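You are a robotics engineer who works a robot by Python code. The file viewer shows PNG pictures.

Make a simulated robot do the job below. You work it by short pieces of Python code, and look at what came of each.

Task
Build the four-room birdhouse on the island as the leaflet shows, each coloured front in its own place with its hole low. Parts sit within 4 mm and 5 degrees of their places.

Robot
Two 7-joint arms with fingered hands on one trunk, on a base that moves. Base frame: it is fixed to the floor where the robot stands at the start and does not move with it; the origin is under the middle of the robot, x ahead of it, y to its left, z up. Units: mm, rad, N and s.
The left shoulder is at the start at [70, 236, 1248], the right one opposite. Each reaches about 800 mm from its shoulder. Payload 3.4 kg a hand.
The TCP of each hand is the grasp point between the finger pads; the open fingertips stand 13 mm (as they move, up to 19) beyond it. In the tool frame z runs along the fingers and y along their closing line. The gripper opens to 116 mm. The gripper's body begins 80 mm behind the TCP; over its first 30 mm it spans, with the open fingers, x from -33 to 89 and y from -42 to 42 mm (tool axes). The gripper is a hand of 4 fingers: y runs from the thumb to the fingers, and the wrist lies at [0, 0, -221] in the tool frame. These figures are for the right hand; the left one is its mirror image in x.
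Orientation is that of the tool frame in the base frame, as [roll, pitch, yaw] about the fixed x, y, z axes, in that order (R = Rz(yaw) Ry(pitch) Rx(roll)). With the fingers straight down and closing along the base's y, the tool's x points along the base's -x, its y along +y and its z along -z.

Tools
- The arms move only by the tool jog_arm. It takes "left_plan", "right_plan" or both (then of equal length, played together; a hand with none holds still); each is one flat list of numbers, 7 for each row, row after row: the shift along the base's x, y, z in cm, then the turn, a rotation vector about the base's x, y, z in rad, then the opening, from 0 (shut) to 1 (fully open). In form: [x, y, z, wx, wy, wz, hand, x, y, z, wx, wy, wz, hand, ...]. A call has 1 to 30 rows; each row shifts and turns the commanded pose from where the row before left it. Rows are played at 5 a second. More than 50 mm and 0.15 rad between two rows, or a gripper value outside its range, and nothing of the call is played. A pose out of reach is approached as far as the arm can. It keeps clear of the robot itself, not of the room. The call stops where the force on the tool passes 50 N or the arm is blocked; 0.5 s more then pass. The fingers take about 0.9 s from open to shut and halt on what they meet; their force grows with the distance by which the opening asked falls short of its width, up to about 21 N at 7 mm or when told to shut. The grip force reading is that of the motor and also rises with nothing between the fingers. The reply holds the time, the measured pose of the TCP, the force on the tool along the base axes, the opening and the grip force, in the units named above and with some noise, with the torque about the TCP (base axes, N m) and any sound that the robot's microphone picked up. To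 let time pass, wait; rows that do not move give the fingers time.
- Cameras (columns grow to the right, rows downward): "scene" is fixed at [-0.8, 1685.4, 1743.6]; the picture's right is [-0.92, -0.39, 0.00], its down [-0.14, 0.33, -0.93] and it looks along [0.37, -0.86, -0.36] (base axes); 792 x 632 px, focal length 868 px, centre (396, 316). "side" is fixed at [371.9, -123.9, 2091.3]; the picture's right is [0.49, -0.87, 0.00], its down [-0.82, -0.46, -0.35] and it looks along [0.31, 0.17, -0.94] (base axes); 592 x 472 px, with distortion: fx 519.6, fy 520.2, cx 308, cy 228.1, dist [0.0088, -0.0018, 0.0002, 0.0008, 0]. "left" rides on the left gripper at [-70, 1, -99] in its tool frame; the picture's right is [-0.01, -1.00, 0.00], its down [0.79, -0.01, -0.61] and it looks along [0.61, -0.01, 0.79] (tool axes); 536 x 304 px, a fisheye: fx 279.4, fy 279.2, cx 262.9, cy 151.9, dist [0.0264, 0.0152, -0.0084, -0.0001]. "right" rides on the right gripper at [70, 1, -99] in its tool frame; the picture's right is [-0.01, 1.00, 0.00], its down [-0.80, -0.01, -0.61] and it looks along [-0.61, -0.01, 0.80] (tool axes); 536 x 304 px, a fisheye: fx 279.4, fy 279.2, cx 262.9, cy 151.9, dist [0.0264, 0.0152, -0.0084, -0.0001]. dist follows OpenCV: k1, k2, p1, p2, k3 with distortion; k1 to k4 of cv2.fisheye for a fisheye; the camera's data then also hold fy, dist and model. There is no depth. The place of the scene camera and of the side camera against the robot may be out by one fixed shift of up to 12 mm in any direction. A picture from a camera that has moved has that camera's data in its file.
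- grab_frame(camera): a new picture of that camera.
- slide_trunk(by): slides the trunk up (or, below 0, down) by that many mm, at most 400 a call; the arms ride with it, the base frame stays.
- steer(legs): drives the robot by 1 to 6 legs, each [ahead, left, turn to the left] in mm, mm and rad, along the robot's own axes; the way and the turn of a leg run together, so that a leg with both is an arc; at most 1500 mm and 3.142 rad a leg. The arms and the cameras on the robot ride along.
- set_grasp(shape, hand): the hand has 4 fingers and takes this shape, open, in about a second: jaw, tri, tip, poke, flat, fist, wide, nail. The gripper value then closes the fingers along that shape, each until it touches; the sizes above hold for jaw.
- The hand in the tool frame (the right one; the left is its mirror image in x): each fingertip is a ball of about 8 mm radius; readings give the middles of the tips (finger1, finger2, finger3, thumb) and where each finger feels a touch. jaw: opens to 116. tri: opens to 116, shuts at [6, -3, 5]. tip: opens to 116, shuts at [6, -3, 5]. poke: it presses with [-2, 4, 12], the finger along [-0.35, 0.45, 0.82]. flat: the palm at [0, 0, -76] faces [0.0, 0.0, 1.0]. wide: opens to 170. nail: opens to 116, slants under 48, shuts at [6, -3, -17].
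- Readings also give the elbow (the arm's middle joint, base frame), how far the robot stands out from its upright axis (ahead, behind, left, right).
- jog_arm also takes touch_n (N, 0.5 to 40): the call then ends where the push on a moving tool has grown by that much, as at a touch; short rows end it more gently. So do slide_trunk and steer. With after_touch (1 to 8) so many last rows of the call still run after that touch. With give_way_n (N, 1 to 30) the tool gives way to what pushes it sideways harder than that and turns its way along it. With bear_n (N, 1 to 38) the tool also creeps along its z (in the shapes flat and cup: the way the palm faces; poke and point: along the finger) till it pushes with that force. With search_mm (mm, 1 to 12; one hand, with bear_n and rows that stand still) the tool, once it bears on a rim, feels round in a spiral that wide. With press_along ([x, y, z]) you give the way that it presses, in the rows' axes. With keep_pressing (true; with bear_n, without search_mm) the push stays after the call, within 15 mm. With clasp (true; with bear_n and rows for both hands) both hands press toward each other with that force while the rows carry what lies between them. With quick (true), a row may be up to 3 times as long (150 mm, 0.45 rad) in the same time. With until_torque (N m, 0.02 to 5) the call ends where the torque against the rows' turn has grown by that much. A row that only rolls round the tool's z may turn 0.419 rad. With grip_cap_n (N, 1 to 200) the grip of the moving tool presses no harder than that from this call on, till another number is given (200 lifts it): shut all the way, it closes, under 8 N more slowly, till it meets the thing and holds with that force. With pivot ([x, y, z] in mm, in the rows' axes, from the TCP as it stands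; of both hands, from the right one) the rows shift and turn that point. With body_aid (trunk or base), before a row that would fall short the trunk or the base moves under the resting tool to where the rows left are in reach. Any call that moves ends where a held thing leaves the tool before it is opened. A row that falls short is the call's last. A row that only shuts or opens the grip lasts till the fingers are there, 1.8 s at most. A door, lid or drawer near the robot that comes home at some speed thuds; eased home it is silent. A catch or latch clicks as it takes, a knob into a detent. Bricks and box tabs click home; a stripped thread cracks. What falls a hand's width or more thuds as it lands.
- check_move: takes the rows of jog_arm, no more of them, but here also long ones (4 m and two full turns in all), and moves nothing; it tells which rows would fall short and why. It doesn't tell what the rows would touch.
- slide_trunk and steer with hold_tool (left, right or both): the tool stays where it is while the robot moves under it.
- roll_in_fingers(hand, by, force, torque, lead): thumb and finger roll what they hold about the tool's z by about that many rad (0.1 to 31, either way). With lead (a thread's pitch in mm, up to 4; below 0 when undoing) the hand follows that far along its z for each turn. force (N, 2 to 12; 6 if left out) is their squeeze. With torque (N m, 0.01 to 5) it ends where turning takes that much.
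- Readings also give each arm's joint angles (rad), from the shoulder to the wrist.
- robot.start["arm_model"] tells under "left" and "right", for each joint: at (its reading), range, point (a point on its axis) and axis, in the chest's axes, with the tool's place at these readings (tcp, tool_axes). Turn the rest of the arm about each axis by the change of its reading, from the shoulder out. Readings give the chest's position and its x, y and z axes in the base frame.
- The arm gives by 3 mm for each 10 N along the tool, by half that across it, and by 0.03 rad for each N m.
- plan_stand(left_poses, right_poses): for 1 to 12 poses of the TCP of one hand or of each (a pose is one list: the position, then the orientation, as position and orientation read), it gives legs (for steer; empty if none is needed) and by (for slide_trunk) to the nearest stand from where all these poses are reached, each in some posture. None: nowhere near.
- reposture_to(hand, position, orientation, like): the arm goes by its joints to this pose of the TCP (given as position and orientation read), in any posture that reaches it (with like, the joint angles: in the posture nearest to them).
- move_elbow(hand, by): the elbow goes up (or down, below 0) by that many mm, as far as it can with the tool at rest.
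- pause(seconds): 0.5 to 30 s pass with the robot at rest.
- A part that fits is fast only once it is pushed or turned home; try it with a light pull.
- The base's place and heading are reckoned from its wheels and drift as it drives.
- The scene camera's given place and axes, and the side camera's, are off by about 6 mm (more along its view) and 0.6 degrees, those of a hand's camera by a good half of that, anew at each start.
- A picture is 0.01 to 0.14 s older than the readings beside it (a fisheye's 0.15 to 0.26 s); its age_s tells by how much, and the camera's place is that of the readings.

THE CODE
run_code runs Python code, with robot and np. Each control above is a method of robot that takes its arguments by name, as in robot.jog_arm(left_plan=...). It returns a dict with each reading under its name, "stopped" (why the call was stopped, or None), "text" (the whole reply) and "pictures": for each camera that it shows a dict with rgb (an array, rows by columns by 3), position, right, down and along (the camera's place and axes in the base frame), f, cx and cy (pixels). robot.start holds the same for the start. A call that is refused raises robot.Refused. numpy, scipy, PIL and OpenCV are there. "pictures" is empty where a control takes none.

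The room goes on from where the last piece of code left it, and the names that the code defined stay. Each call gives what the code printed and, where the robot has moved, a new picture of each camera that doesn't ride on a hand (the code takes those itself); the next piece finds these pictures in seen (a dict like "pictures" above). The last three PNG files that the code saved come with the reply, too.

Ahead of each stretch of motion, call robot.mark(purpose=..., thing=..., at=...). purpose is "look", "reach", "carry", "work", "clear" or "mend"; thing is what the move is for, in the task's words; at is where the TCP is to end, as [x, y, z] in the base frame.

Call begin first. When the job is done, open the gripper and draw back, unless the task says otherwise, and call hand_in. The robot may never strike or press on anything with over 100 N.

Request:
begin()

```text
The code runs in /workdir/runs/start0.
clock: 0.0
left_position: [265.7, 313.5, 1140.7]
left_orientation: [3.141, 0.001, -3.141]
left_force: [-0.3, 0.1, 0.5]
left_wrist_torque: [-0.04, 0.0, 0.02]
left_gripper_width: 115.7
left_grip_force: 0.1
left_shape: jaw
left_fingertips: [[-19.0, 65.7, 5.3], [18.9, 66.1, 5.2], [19.2, -66.6, 4.5], [-19.1, -65.8, 4.7]]
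left_joint angles: [0.803, 1.97, -0.377, 2.498, -1.037, 1.614, -0.86]
left_elbow: [17.8, 493.0, 1334.3]
right_position: [312.8, -332.2, 1180.1]
right_orientation: [-3.141, 0.001, -3.141]
right_force: [-0.3, 0.6, 0.2]
right_wrist_torque: [0.0, 0.0, -0.03]
right_gripper_width: 115.8
right_grip_force: 0.1
right_shape: jaw
right_fingertips: [[19.0, 66.4, 4.4], [-18.8, 65.7, 5.3], [-18.7, -66.3, 5.8], [19.3, -65.9, 5.0]]
right_joint angles: [0.407, 1.925, 0.033, 2.248, -1.026, 1.7, 2.217]
right_elbow: [56.5, -489.1, 1349.8]
trunk travel left (down, up): [-755.0, 185.0]
robot x, y, heading: [-0.3, 2.4, 0.001]
stands out: [363.0, 263.0, 568.0, 568.0]
chest position: [1.0, 0.9, 1246.9]
chest axes: [[1.0, 0.0, -0.001], [0.0, 1.0, 0.0], [0.001, 0.0, 1.0]]
at 0 s; pictures: scene, side
```

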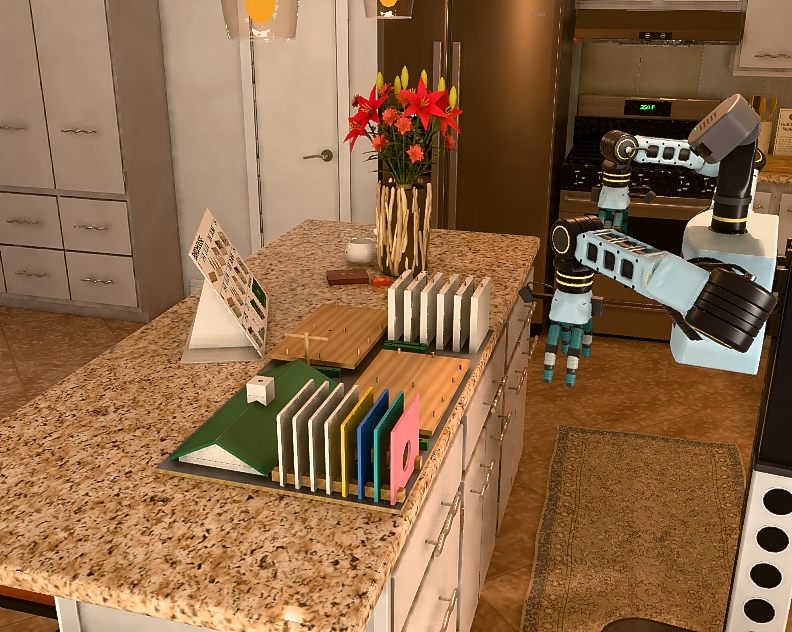

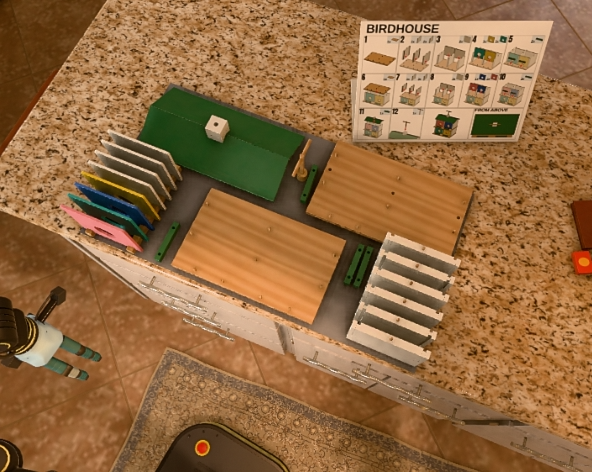

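```python
import numpy as np, cv2
from PIL import Image
print(robot.start.keys())
S=robot.start['pictures']
for k,v in S.items():
    print(k,{a:(b if a!='rgb' else b.shape) for a,b in v.items()})
def crop(img,x0,y0,x1,y1,s,name):
    c=img[y0:y1,x0:x1]
    c=cv2.resize(c,None,fx=s,fy=s,interpolation=cv2.INTER_CUBIC)
    Image.fromarray(c).save(name)
crop(S['side']['rgb'],345,10,565,150,6,'a.png')
crop(S['side']['rgb'],50,70,490,380,3,'b.png')
crop(S['scene']['rgb'],150,190,510,520,4,'c.png')
print(robot.start['arm_model'])
print([m for m in dir(robot) if not m.startswith('_')])
```

```text
dict_keys(['stopped', 'text', 'clock', 'left_position', 'left_orientation', 'left_force', 'left_wrist_torque', 'left_gripper_width', 'left_grip_force', 'left_shape', 'left_fingertips', 'left_joint angles', 'left_elbow', 'right_position', 'right_orientation', 'right_force', 'right_wrist_torque', 'right_gripper_width', 'right_grip_force', 'right_shape', 'right_fingertips', 'right_joint angles', 'right_elbow', 'trunk travel left (down, up)', 'robot x, y, heading', 'stands out', 'chest position', 'chest axes', 'pictures', 'arm_model'])
scene {'position': array([-8.0000e-01,  1.6854e+03,  1.7436e+03]), 'right': array([-0.9192, -0.3938,  0.    ]), 'down': array([-0.1415,  0.3303, -0.9332]), 'along': array([ 0.3675, -0.8578, -0.3593]), 'f': 868.2, 'cx': 396.0, 'cy': 316.0, 'age_s': 0.026, 'rgb': (632, 792, 3)}
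right {'position': array([ 243.9, -330.9, 1278.2]), 'right': array([ 0.0097,  1.    , -0.0011]), 'down': array([ 0.7946, -0.007 ,  0.607 ]), 'along': array([ 0.607 , -0.0067, -0.7947]), 'f': 279.4, 'cx': 262.9, 'cy': 151.9, 'fy': 279.2, 'dist': array([ 0.0264,  0.0152, -0.0084, -0.0001]), 'model': 'fisheye', 'age_s': 0.233, 'rgb': (304, 536, 3)}
left {'position': array([ 336.2,  315.1, 1238.6]), 'right': array([ 1.11e-02, -1.00e+00,  5.00e-04]), 'down': array([-0.7954, -0.0085,  0.6061]), 'along': array([-0.6061, -0.0071, -0.7954]), 'f': 279.4, 'cx': 262.9, 'cy': 151.9, 'fy': 279.2, 'dist': array([ 0.0264,  0.0152, -0.0084, -0.0001]), 'model': 'fisheye', 'age_s': 0.202, 'rgb': (304, 536, 3)}
side {'position': array([ 371.9, -123.9, 2091.3]), 'right': array([ 0.4873, -0.8732,  0.    ]), 'down': array([-0.818 , -0.4565, -0.35  ]), 'along': array([ 0.3056,  0.1705, -0.9368]), 'f': 519.6, 'cx': 308.0, 'cy': 228.1, 'fy': 520.2, 'dist': array([ 0.0088, -0.0018,  0.0002,  0.0008,  0.    ]), 'model': 'radial', 'age_s': 0.029, 'rgb': (472, 592, 3)}
{'left': {'at': [0.8032, 1.97065, -0.37734, 2.49826, -1.03655, 1.61391, -0.8608], 'range': [[-1.15192, 2.96706], [-0.40143, 2.56563], [-2.56563, 2.56563], [0.03491, 2.51327], [-2.86234, 2.86234], [-2.00713, 2.00713], [-3.00197, 3.00197]], 'point': [[68.8, 169.2, 0.1], [68.8, 236.1, 0.1], [45.8, 311.7, 22.3], [17.6, 492.2, 86.4], [106.8, 448.1, 105.4], [263.2, 313.7, 114.5], [263.3, 313.7, 59.5]], 'axis': [[0.0, -1.0, 0.0], [0.6937, 0.0, 0.7203], [0.2804, -0.9211, -0.27], [0.3613, 0.3619, -0.8594], [-0.7578, 0.651, -0.0444], [0.6516, 0.7586, 0.0008], [-0.0015, 0.0002, 1.0]], 'slides': [False, False, False, False, False, False, False], 'tcp': [263.5, 313.7, -106.9], 'tool_axes': [[-1.0, -0.0004, -0.0015], [-0.0004, 1.0, -0.0002], [0.0015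, -0.0002, -1.0]]}, 'right': {'at': [0.40631, 1.9258, 0.03281, 2.24781, -1.02625, 1.70065, 2.21674], 'range': [[-1.15192, 2.96706], [-0.40143, 2.56563], [-2.56563, 2.56563], [0.03491, 2.51327], [-2.86234, 2.86234], [-2.00713, 2.00713], [-3.00197, 3.00197]], 'point': [[68.8, -169.1, 0.2], [68.8, -236.0, 0.2], [57.5, -313.0, 26.4], [57.1, -492.2, 99.6], [147.2, -455.0, 127.1], [310.7, -331.9, 154.0], [310.8, -331.9, 99.0]], 'axis': [[0.0, -1.0, 0.0], [-0.9182, 0.0, -0.396], [-0.1376, -0.9377, 0.3192], [-0.4013, 0.3474, 0.8475], [0.7921, 0.5963, 0.1307], [-0.6013, 0.799, -0.001], [0.0016, -0.0001, -1.0]], 'slides': [False, False, False, False, False, False, False], 'tcp': [311.1, -331.9, -67.4], 'tool_axes': [[-1.0, 0.0008, -0.0016], [0.0008, 1.0, -0.0001], [0.0016, -0.0001, -1.0]]}}
['Refused', 'start']
at 0 s; pictures: a.png, b.png, c.png
```

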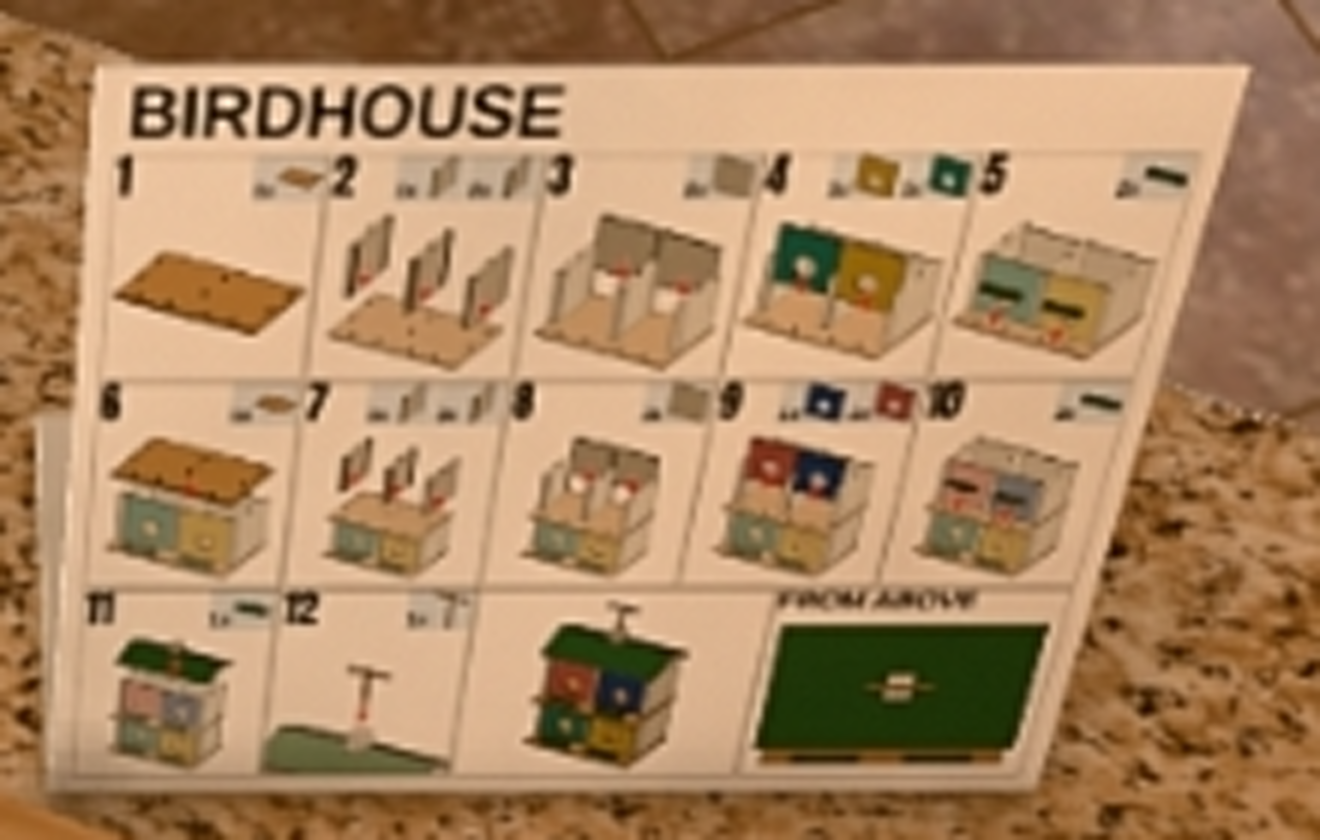

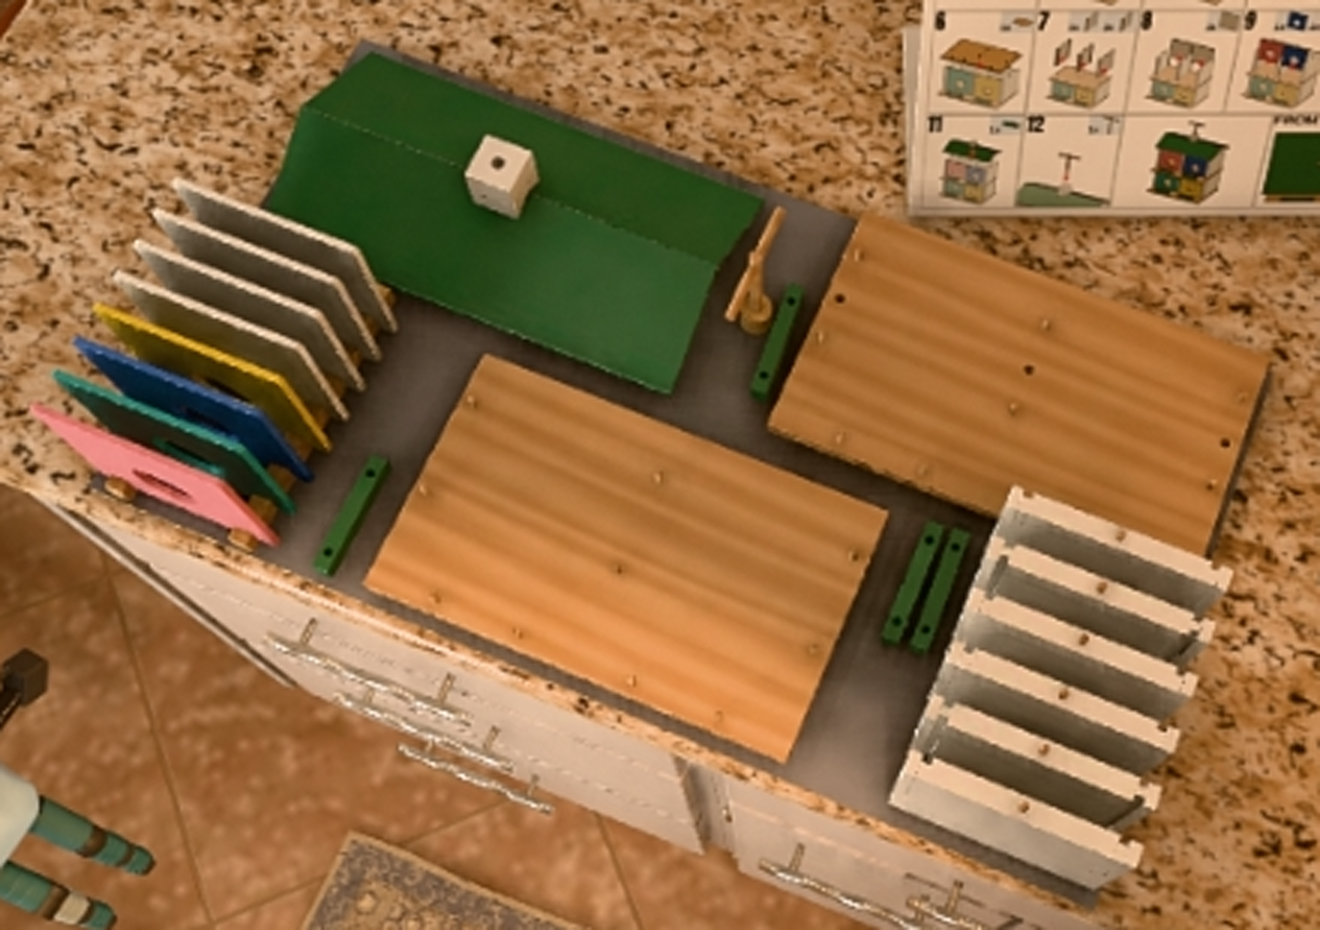

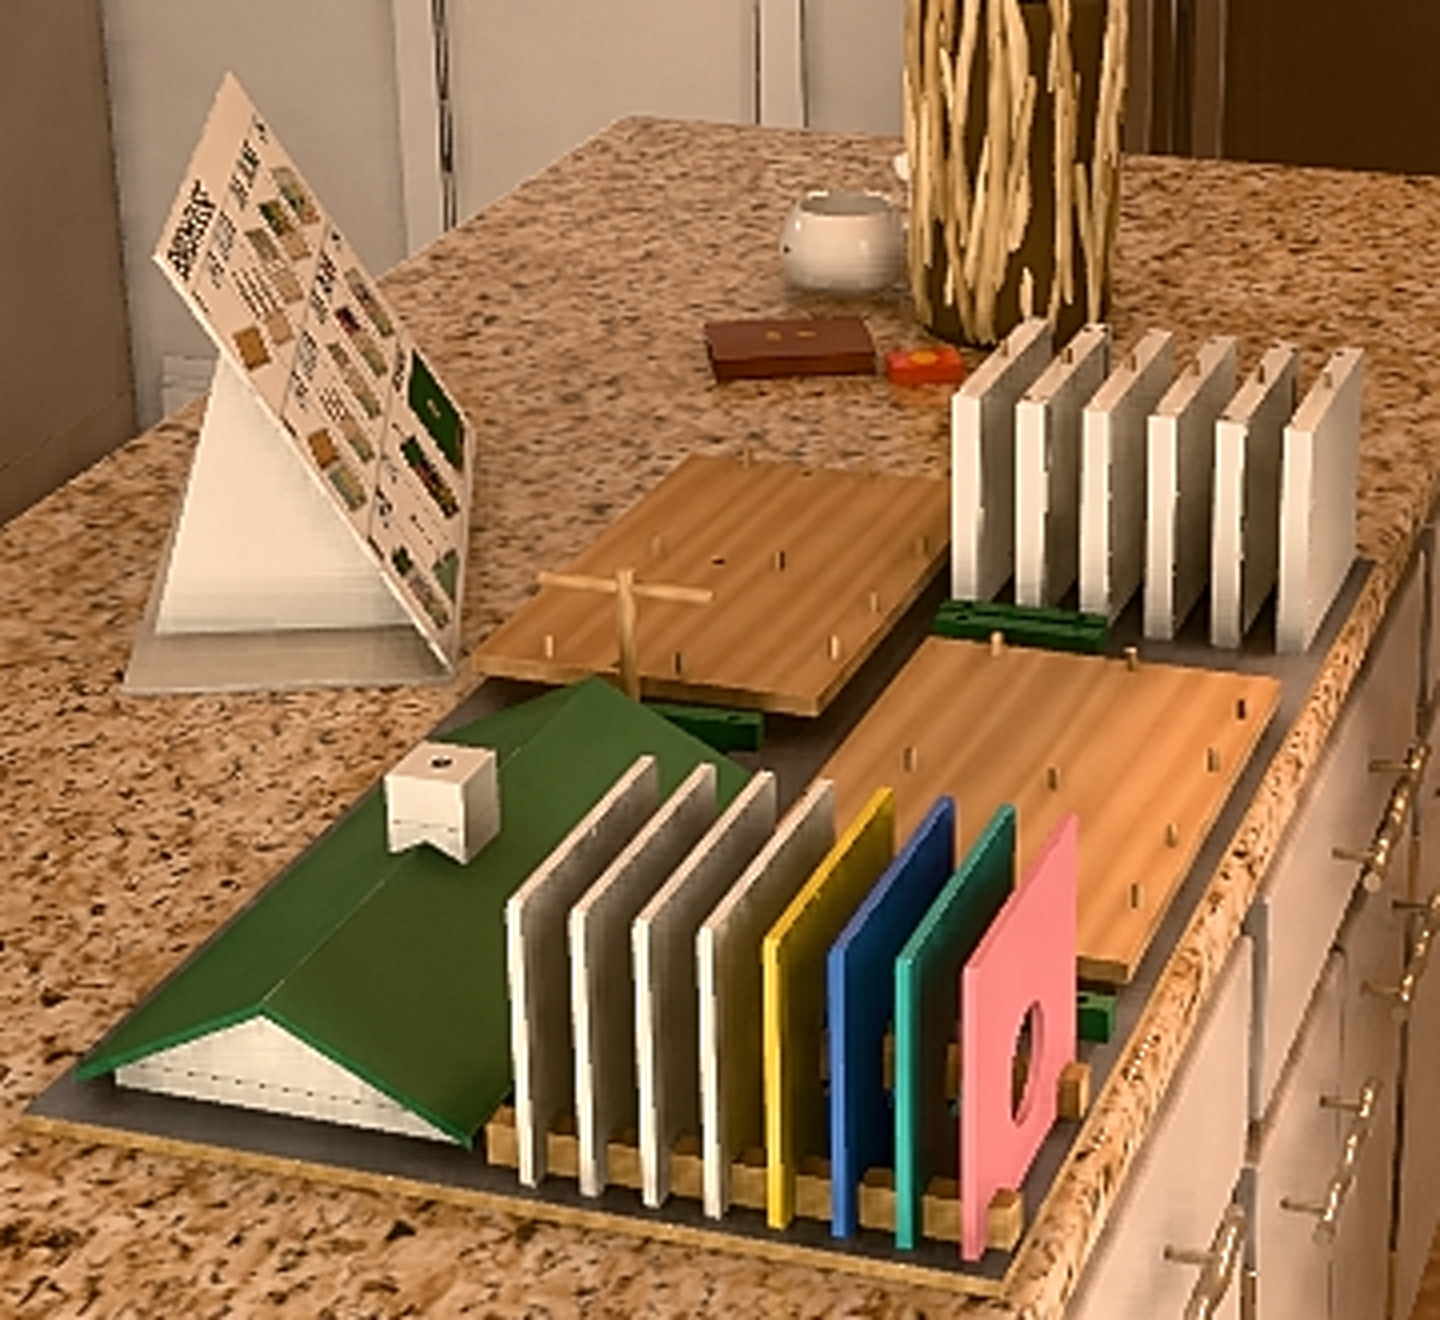

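```python
import time
def avg(cam,n=12):
    acc=None
    for i in range(n):
        r=robot.grab_frame(camera=cam)
        p=r['pictures'][cam]
        acc=p['rgb'].astype(np.float32) if acc is None else acc+p['rgb']
    q=dict(p); q['rgb']=np.clip(acc/n+0.5,0,255).astype(np.uint8); q['flt']=acc/n
    return q,r
t=time.time()
side0,r=avg('side',16)
scene0,r=avg('scene',16)
print(time.time()-t, r['text'], r.keys())
def crop(img,x0,y0,x1,y1,s,name,g=1.0):
    c=img[y0:y1,x0:x1]
    c=cv2.resize(c,None,fx=s,fy=s,interpolation=cv2.INTER_LANCZOS4)
    if g!=1.0: c=(255*(np.clip(c,0,255)/255.)**g)
    Image.fromarray(np.clip(c,0,255).astype(np.uint8)).save(name)
crop(side0['flt'],350,30,460,110,12,'a.png')
crop(side0['flt'],450,30,560,110,12,'b.png')
crop(side0['flt'],335,225,470,375,9,'c.png')
```

```text
24.180388927459717 taken dict_keys(['stopped', 'text', 'taken', 'pictures'])
at 0 s; pictures: a.png, b.png, c.png
```

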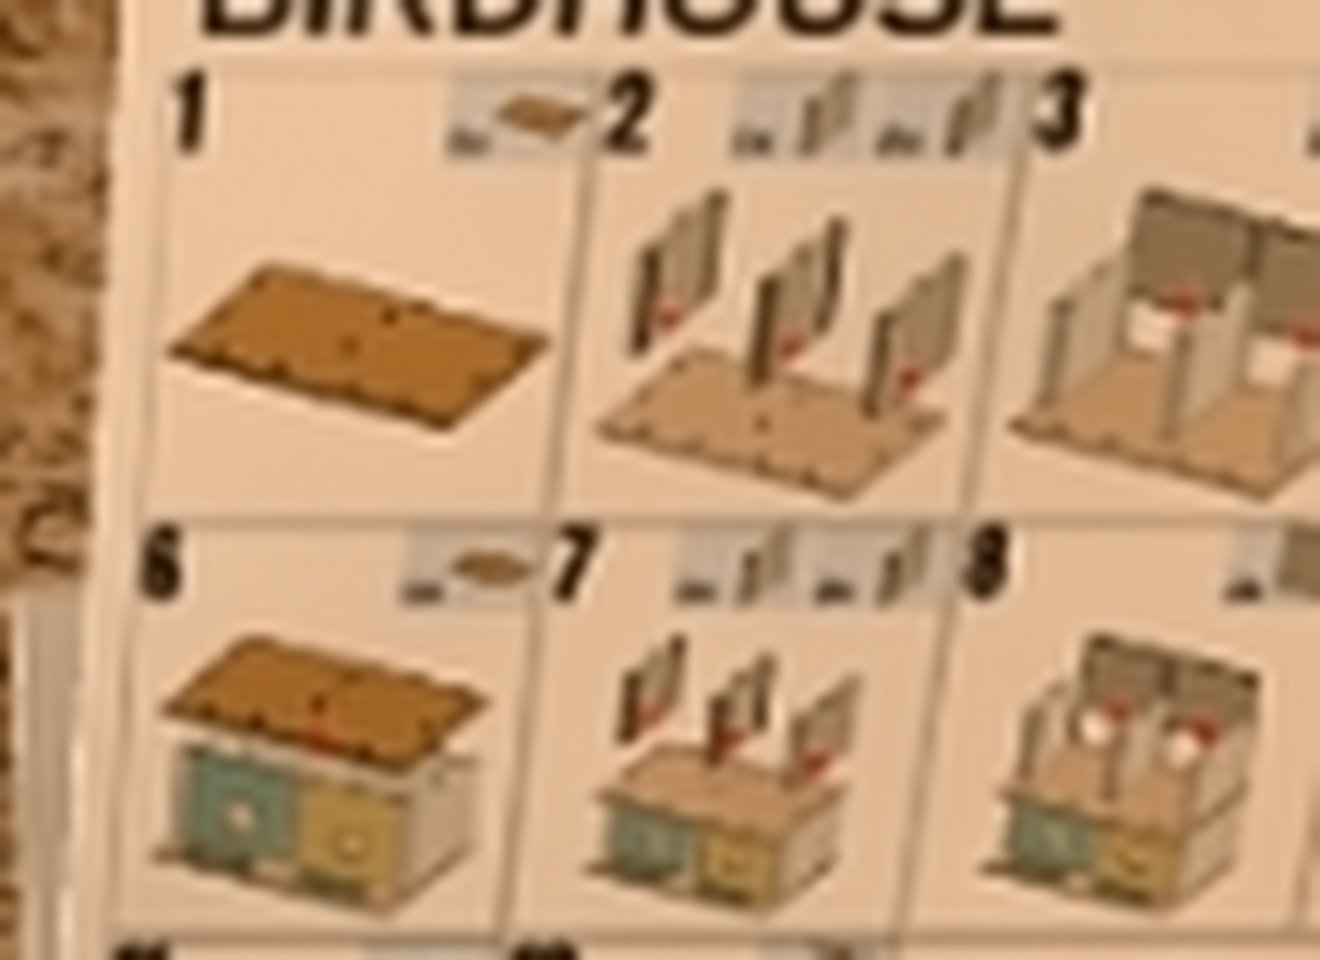

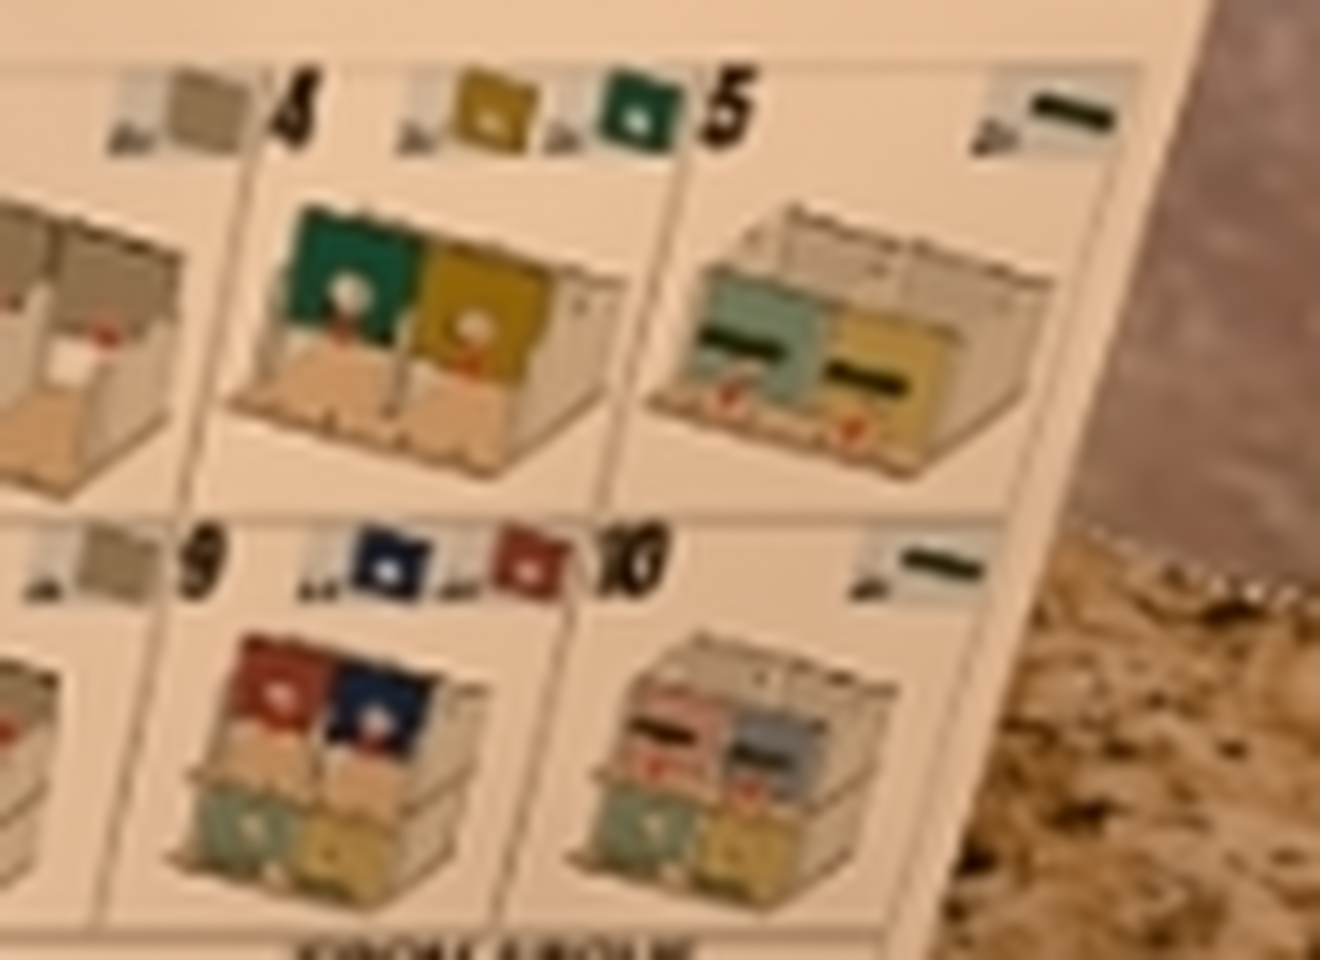

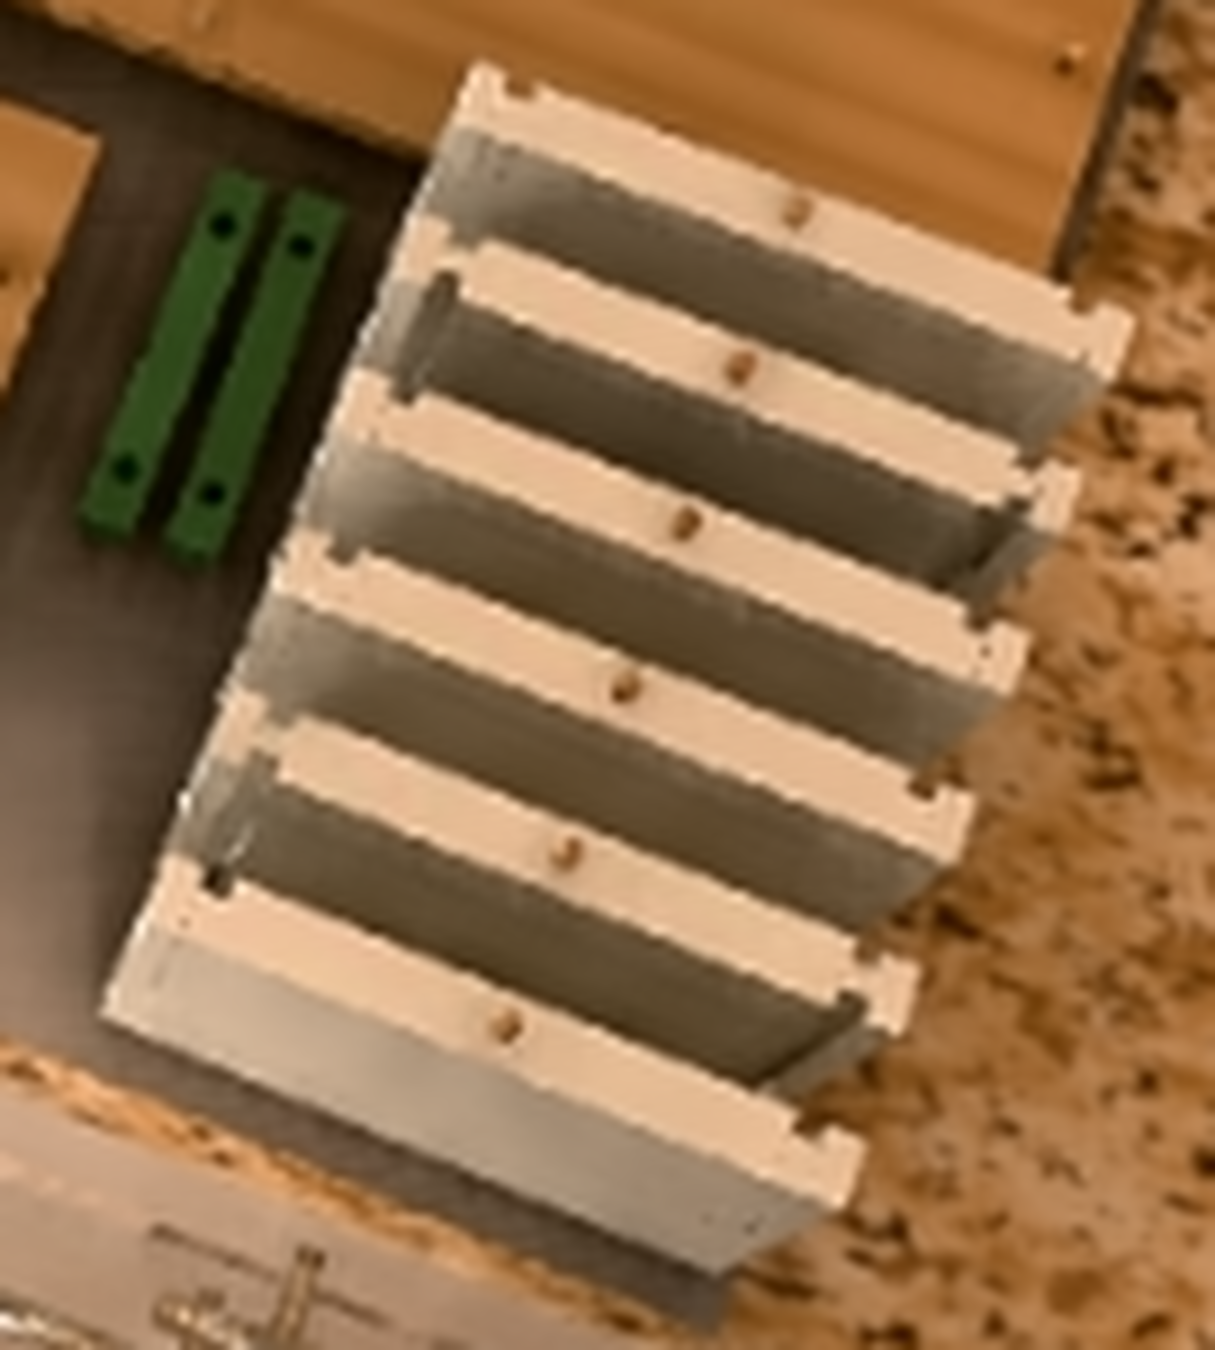

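```python
src = r'''
import numpy as np, cv2, time
from PIL import Image
from scipy.spatial.transform import Rotation as Rot
from scipy.optimize import least_squares
np.set_printoptions(precision=2,suppress=True,linewidth=150)
def camR(c):
    R=np.array([c['right'],c['down'],c['along']],float)
    u,s,vt=np.linalg.svd(R); return u@vt
def proj(c,P):
    P=np.atleast_2d(np.array(P,float))
    X=(P-np.array(c['position']))@camR(c).T
    fx=c['f']; fy=c.get('fy',fx); m=c.get('model',None)
    if m=='fisheye':
        k=c['dist']; r=np.hypot(X[:,0],X[:,1]); th=np.arctan2(r,X[:,2])
        td=th*(1+k[0]*th**2+k[1]*th**4+k[2]*th**6+k[3]*th**8)
        x=X[:,0]*td/np.maximum(r,1e-9); y=X[:,1]*td/np.maximum(r,1e-9)
    else:
        x=X[:,0]/X[:,2]; y=X[:,1]/X[:,2]
        if m is not None:
            k1,k2,p1,p2,k3=c['dist']; r2=x*x+y*y; d=1+k1*r2+k2*r2**2+k3*r2**3
            x,y=x*d+2*p1*x*y+p2*(r2+2*x*x), y*d+p1*(r2+2*y*y)+2*p2*x*y
    return np.stack([fx*x+c['cx'],fy*y+c['cy']],1)
def ray(c,uv):
    uv=np.atleast_2d(np.array(uv,float))
    fx=c['f']; fy=c.get('fy',fx); m=c.get('model',None)
    x=(uv[:,0]-c['cx'])/fx; y=(uv[:,1]-c['cy'])/fy
    if m=='fisheye':
        k=c['dist']; td=np.hypot(x,y); th=td.copy()
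        for i in range(20):
            f=th*(1+k[0]*th**2+k[1]*th**4+k[2]*th**6+k[3]*th**8)-td
            df=1+3*k[0]*th**2+5*k[1]*th**4+7*k[2]*th**6+9*k[3]*th**8
            th-=f/df
        s=np.sin(th)/np.maximum(td,1e-9)
        d=np.stack([x*s,y*s,np.cos(th)],1)
    else:
        if m is not None:
            k1,k2,p1,p2,k3=c['dist']; x0,y0=x.copy(),y.copy()
            for i in range(10):
                r2=x*x+y*y; dd=1+k1*r2+k2*r2**2+k3*r2**3
                x=(x0-(2*p1*x*y+p2*(r2+2*x*x)))/dd; y=(y0-(p1*(r2+2*y*y)+2*p2*x*y))/dd
        d=np.stack([x,y,np.ones_like(x)],1); d/=np.linalg.norm(d,axis=1)[:,None]
    return d@camR(c)
def onz(c,uv,z):
    d=ray(c,uv); o=np.array(c['position'],float)
    return o+d*((z-o[2])/d[:,2])[:,None]
def onplane(c,uv,p0,n):
    d=ray(c,uv); o=np.array(c['position'],float); n=np.array(n,float)
    return o+d*(((np.array(p0)-o)@n)/(d@n))[:,None]
def tri(obs):
    A=np.zeros((3,3)); b=np.zeros(3)
    for c,uv in obs:
        d=ray(c,uv)[0]; M=np.eye(3)-np.outer(d,d); A+=M; b+=M@np.array(c['position'])
    P=np.linalg.solve(A,b)
    return P,[np.round(proj(c,P)[0]-uv,2) for c,uv in obs]
def zoom(c,x0,y0,x1,y1,s,name,g=1.0,pts=None,lines=None,grid=10,gain=1.0):
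    img=c['flt'] if 'flt' in c else c['rgb'].astype(np.float32)
    x0=max(0,int(x0));y0=max(0,int(y0));x1=min(img.shape[1],int(x1));y1=min(img.shape[0],int(y1))
    a=cv2.resize(img[y0:y1,x0:x1],None,fx=s,fy=s,interpolation=cv2.INTER_CUBIC)
    a=255*(np.clip(a*gain,0,255)/255.)**g
    a=np.ascontiguousarray(a.astype(np.uint8))
    T=lambda p:(int(round(((p[0]-x0+0.5)*s-0.5)*16)),int(round(((p[1]-y0+0.5)*s-0.5)*16)))
    if grid:
        for x in range((x0+grid-1)//grid*grid,x1,grid):
            X=T((x,0))[0]//16; cv2.line(a,(X,0),(X,8),(0,255,255),1); cv2.putText(a,str(x),(X-12,20),0,0.38,(0,255,255),1)
        for y in range((y0+grid-1)//grid*grid,y1,grid):
            Y=T((0,y))[1]//16; cv2.line(a,(0,Y),(8,Y),(0,255,255),1); cv2.putText(a,str(y),(10,Y+4),0,0.38,(0,255,255),1)
    if pts is not None:
        for p in pts:
            if abs(p[0])<5000 and abs(p[1])<5000: cv2.circle(a,T(p),40,(0,255,255),1,cv2.LINE_AA,4)
    if lines is not None:
        for L in lines:
            for p,q in zip(L[:-1],L[1:]):
                if max(abs(np.r_[p,q]))<5000: cv2.line(a,T(p),T(q),(0,255,255),1,cv2.LINE_AA,4)
    if name: Image.fromarray(a).save(name)
    return a
def unz(p,x0,y0,s): return ((p[0]+0.5)/s-0.5+x0,(p[1]+0.5)/s-0.5+y0)
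'''
open('lib.py','w').write(src); exec(src)
zoom(side0,160,180,360,330,7,'a.png')
zoom(scene0,260,290,500,450,6,'b.png')
zoom(side0,280,130,485,270,7,'c.png')
```

```text
at 0 s; pictures: a.png, b.png, c.png
```

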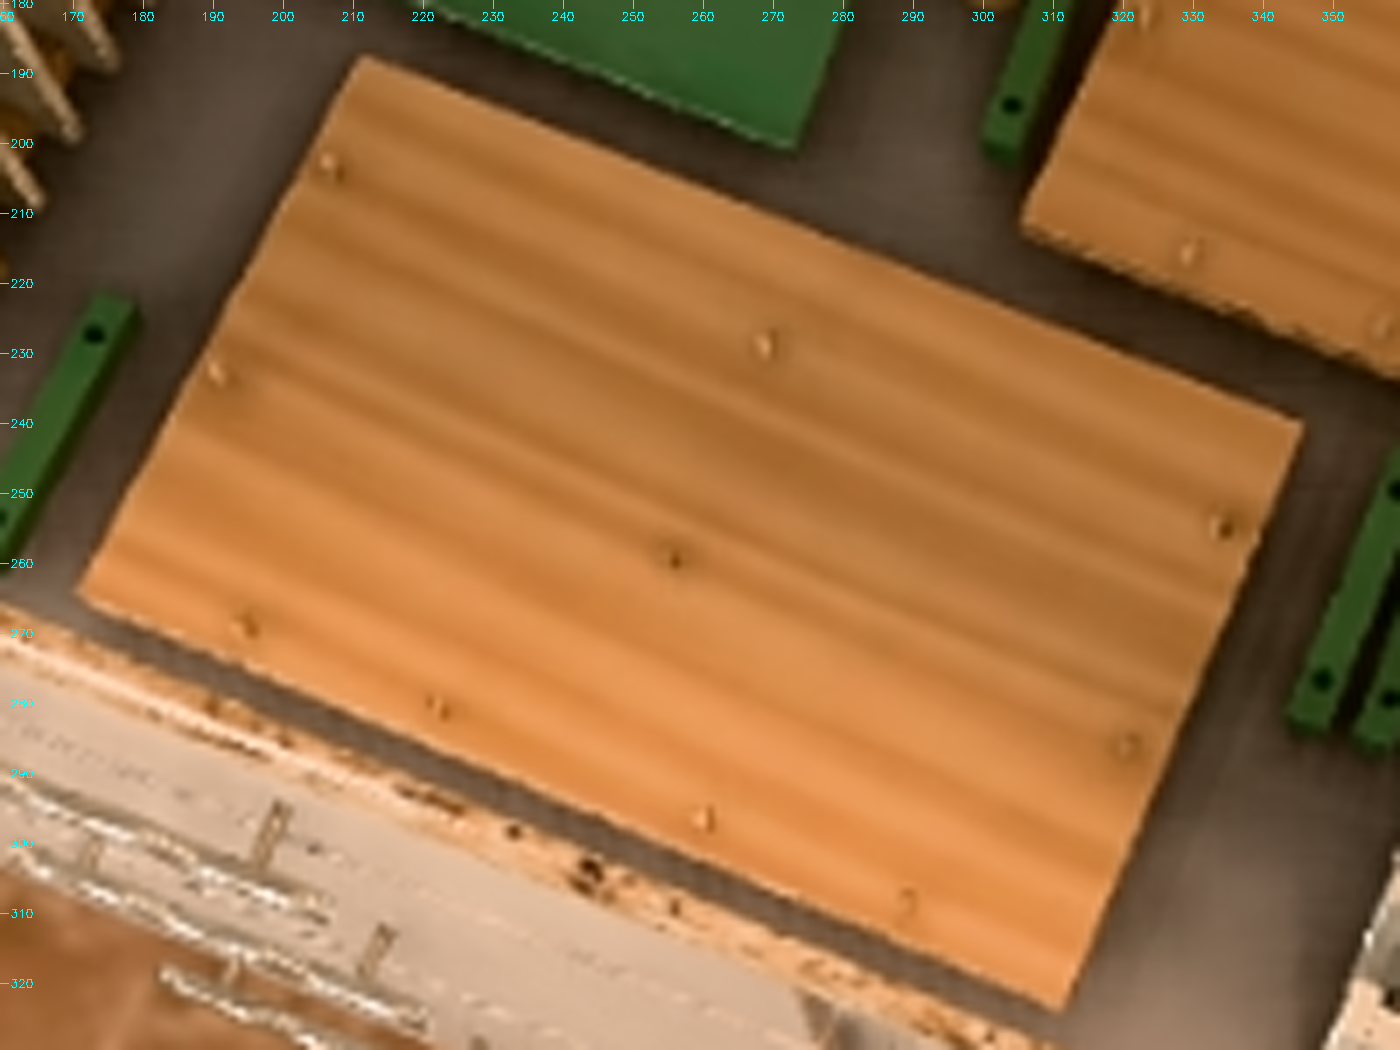

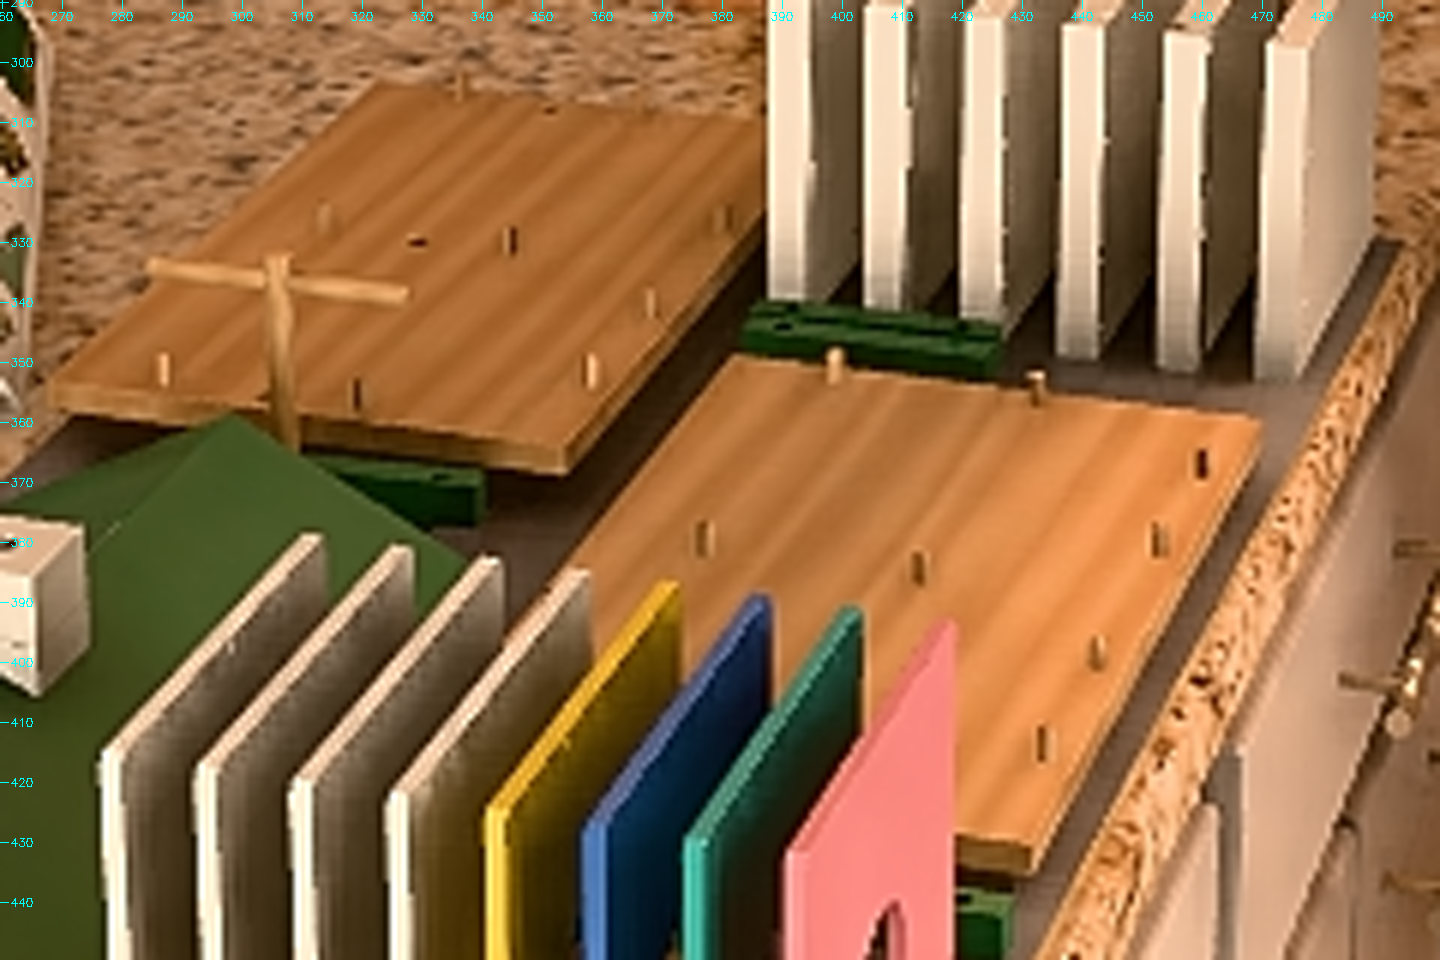

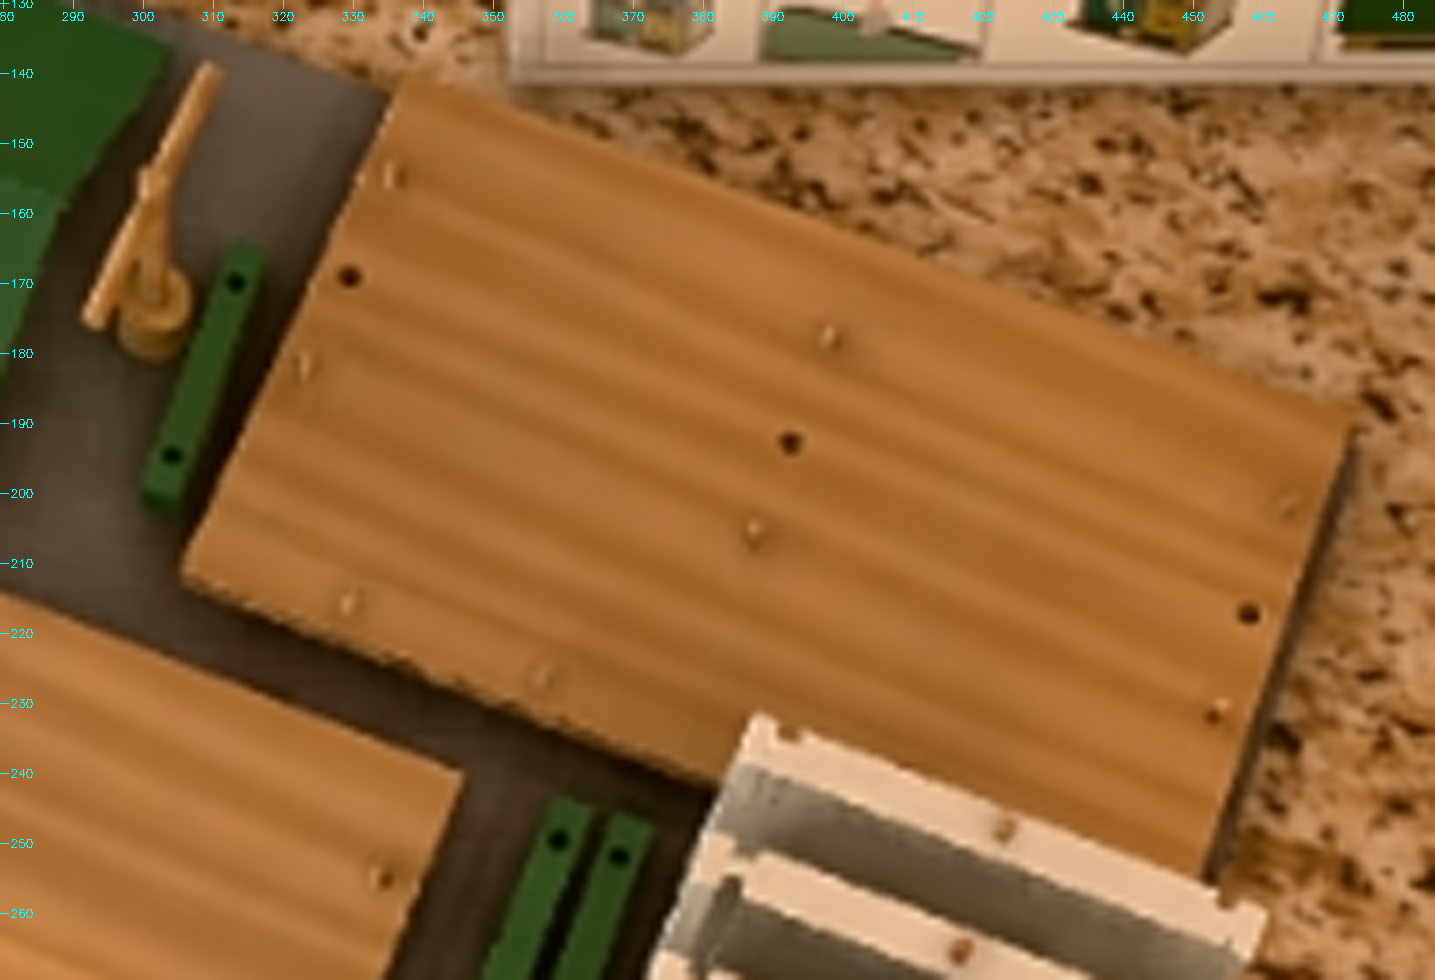

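```python
zoom(side0,50,110,200,275,8,'a.png')
zoom(scene0,260,360,440,520,8,'b.png')
zoom(scene0,375,260,505,365,11,'c.png')
```

```text
at 0 s; pictures: a.png, b.png, c.png
```

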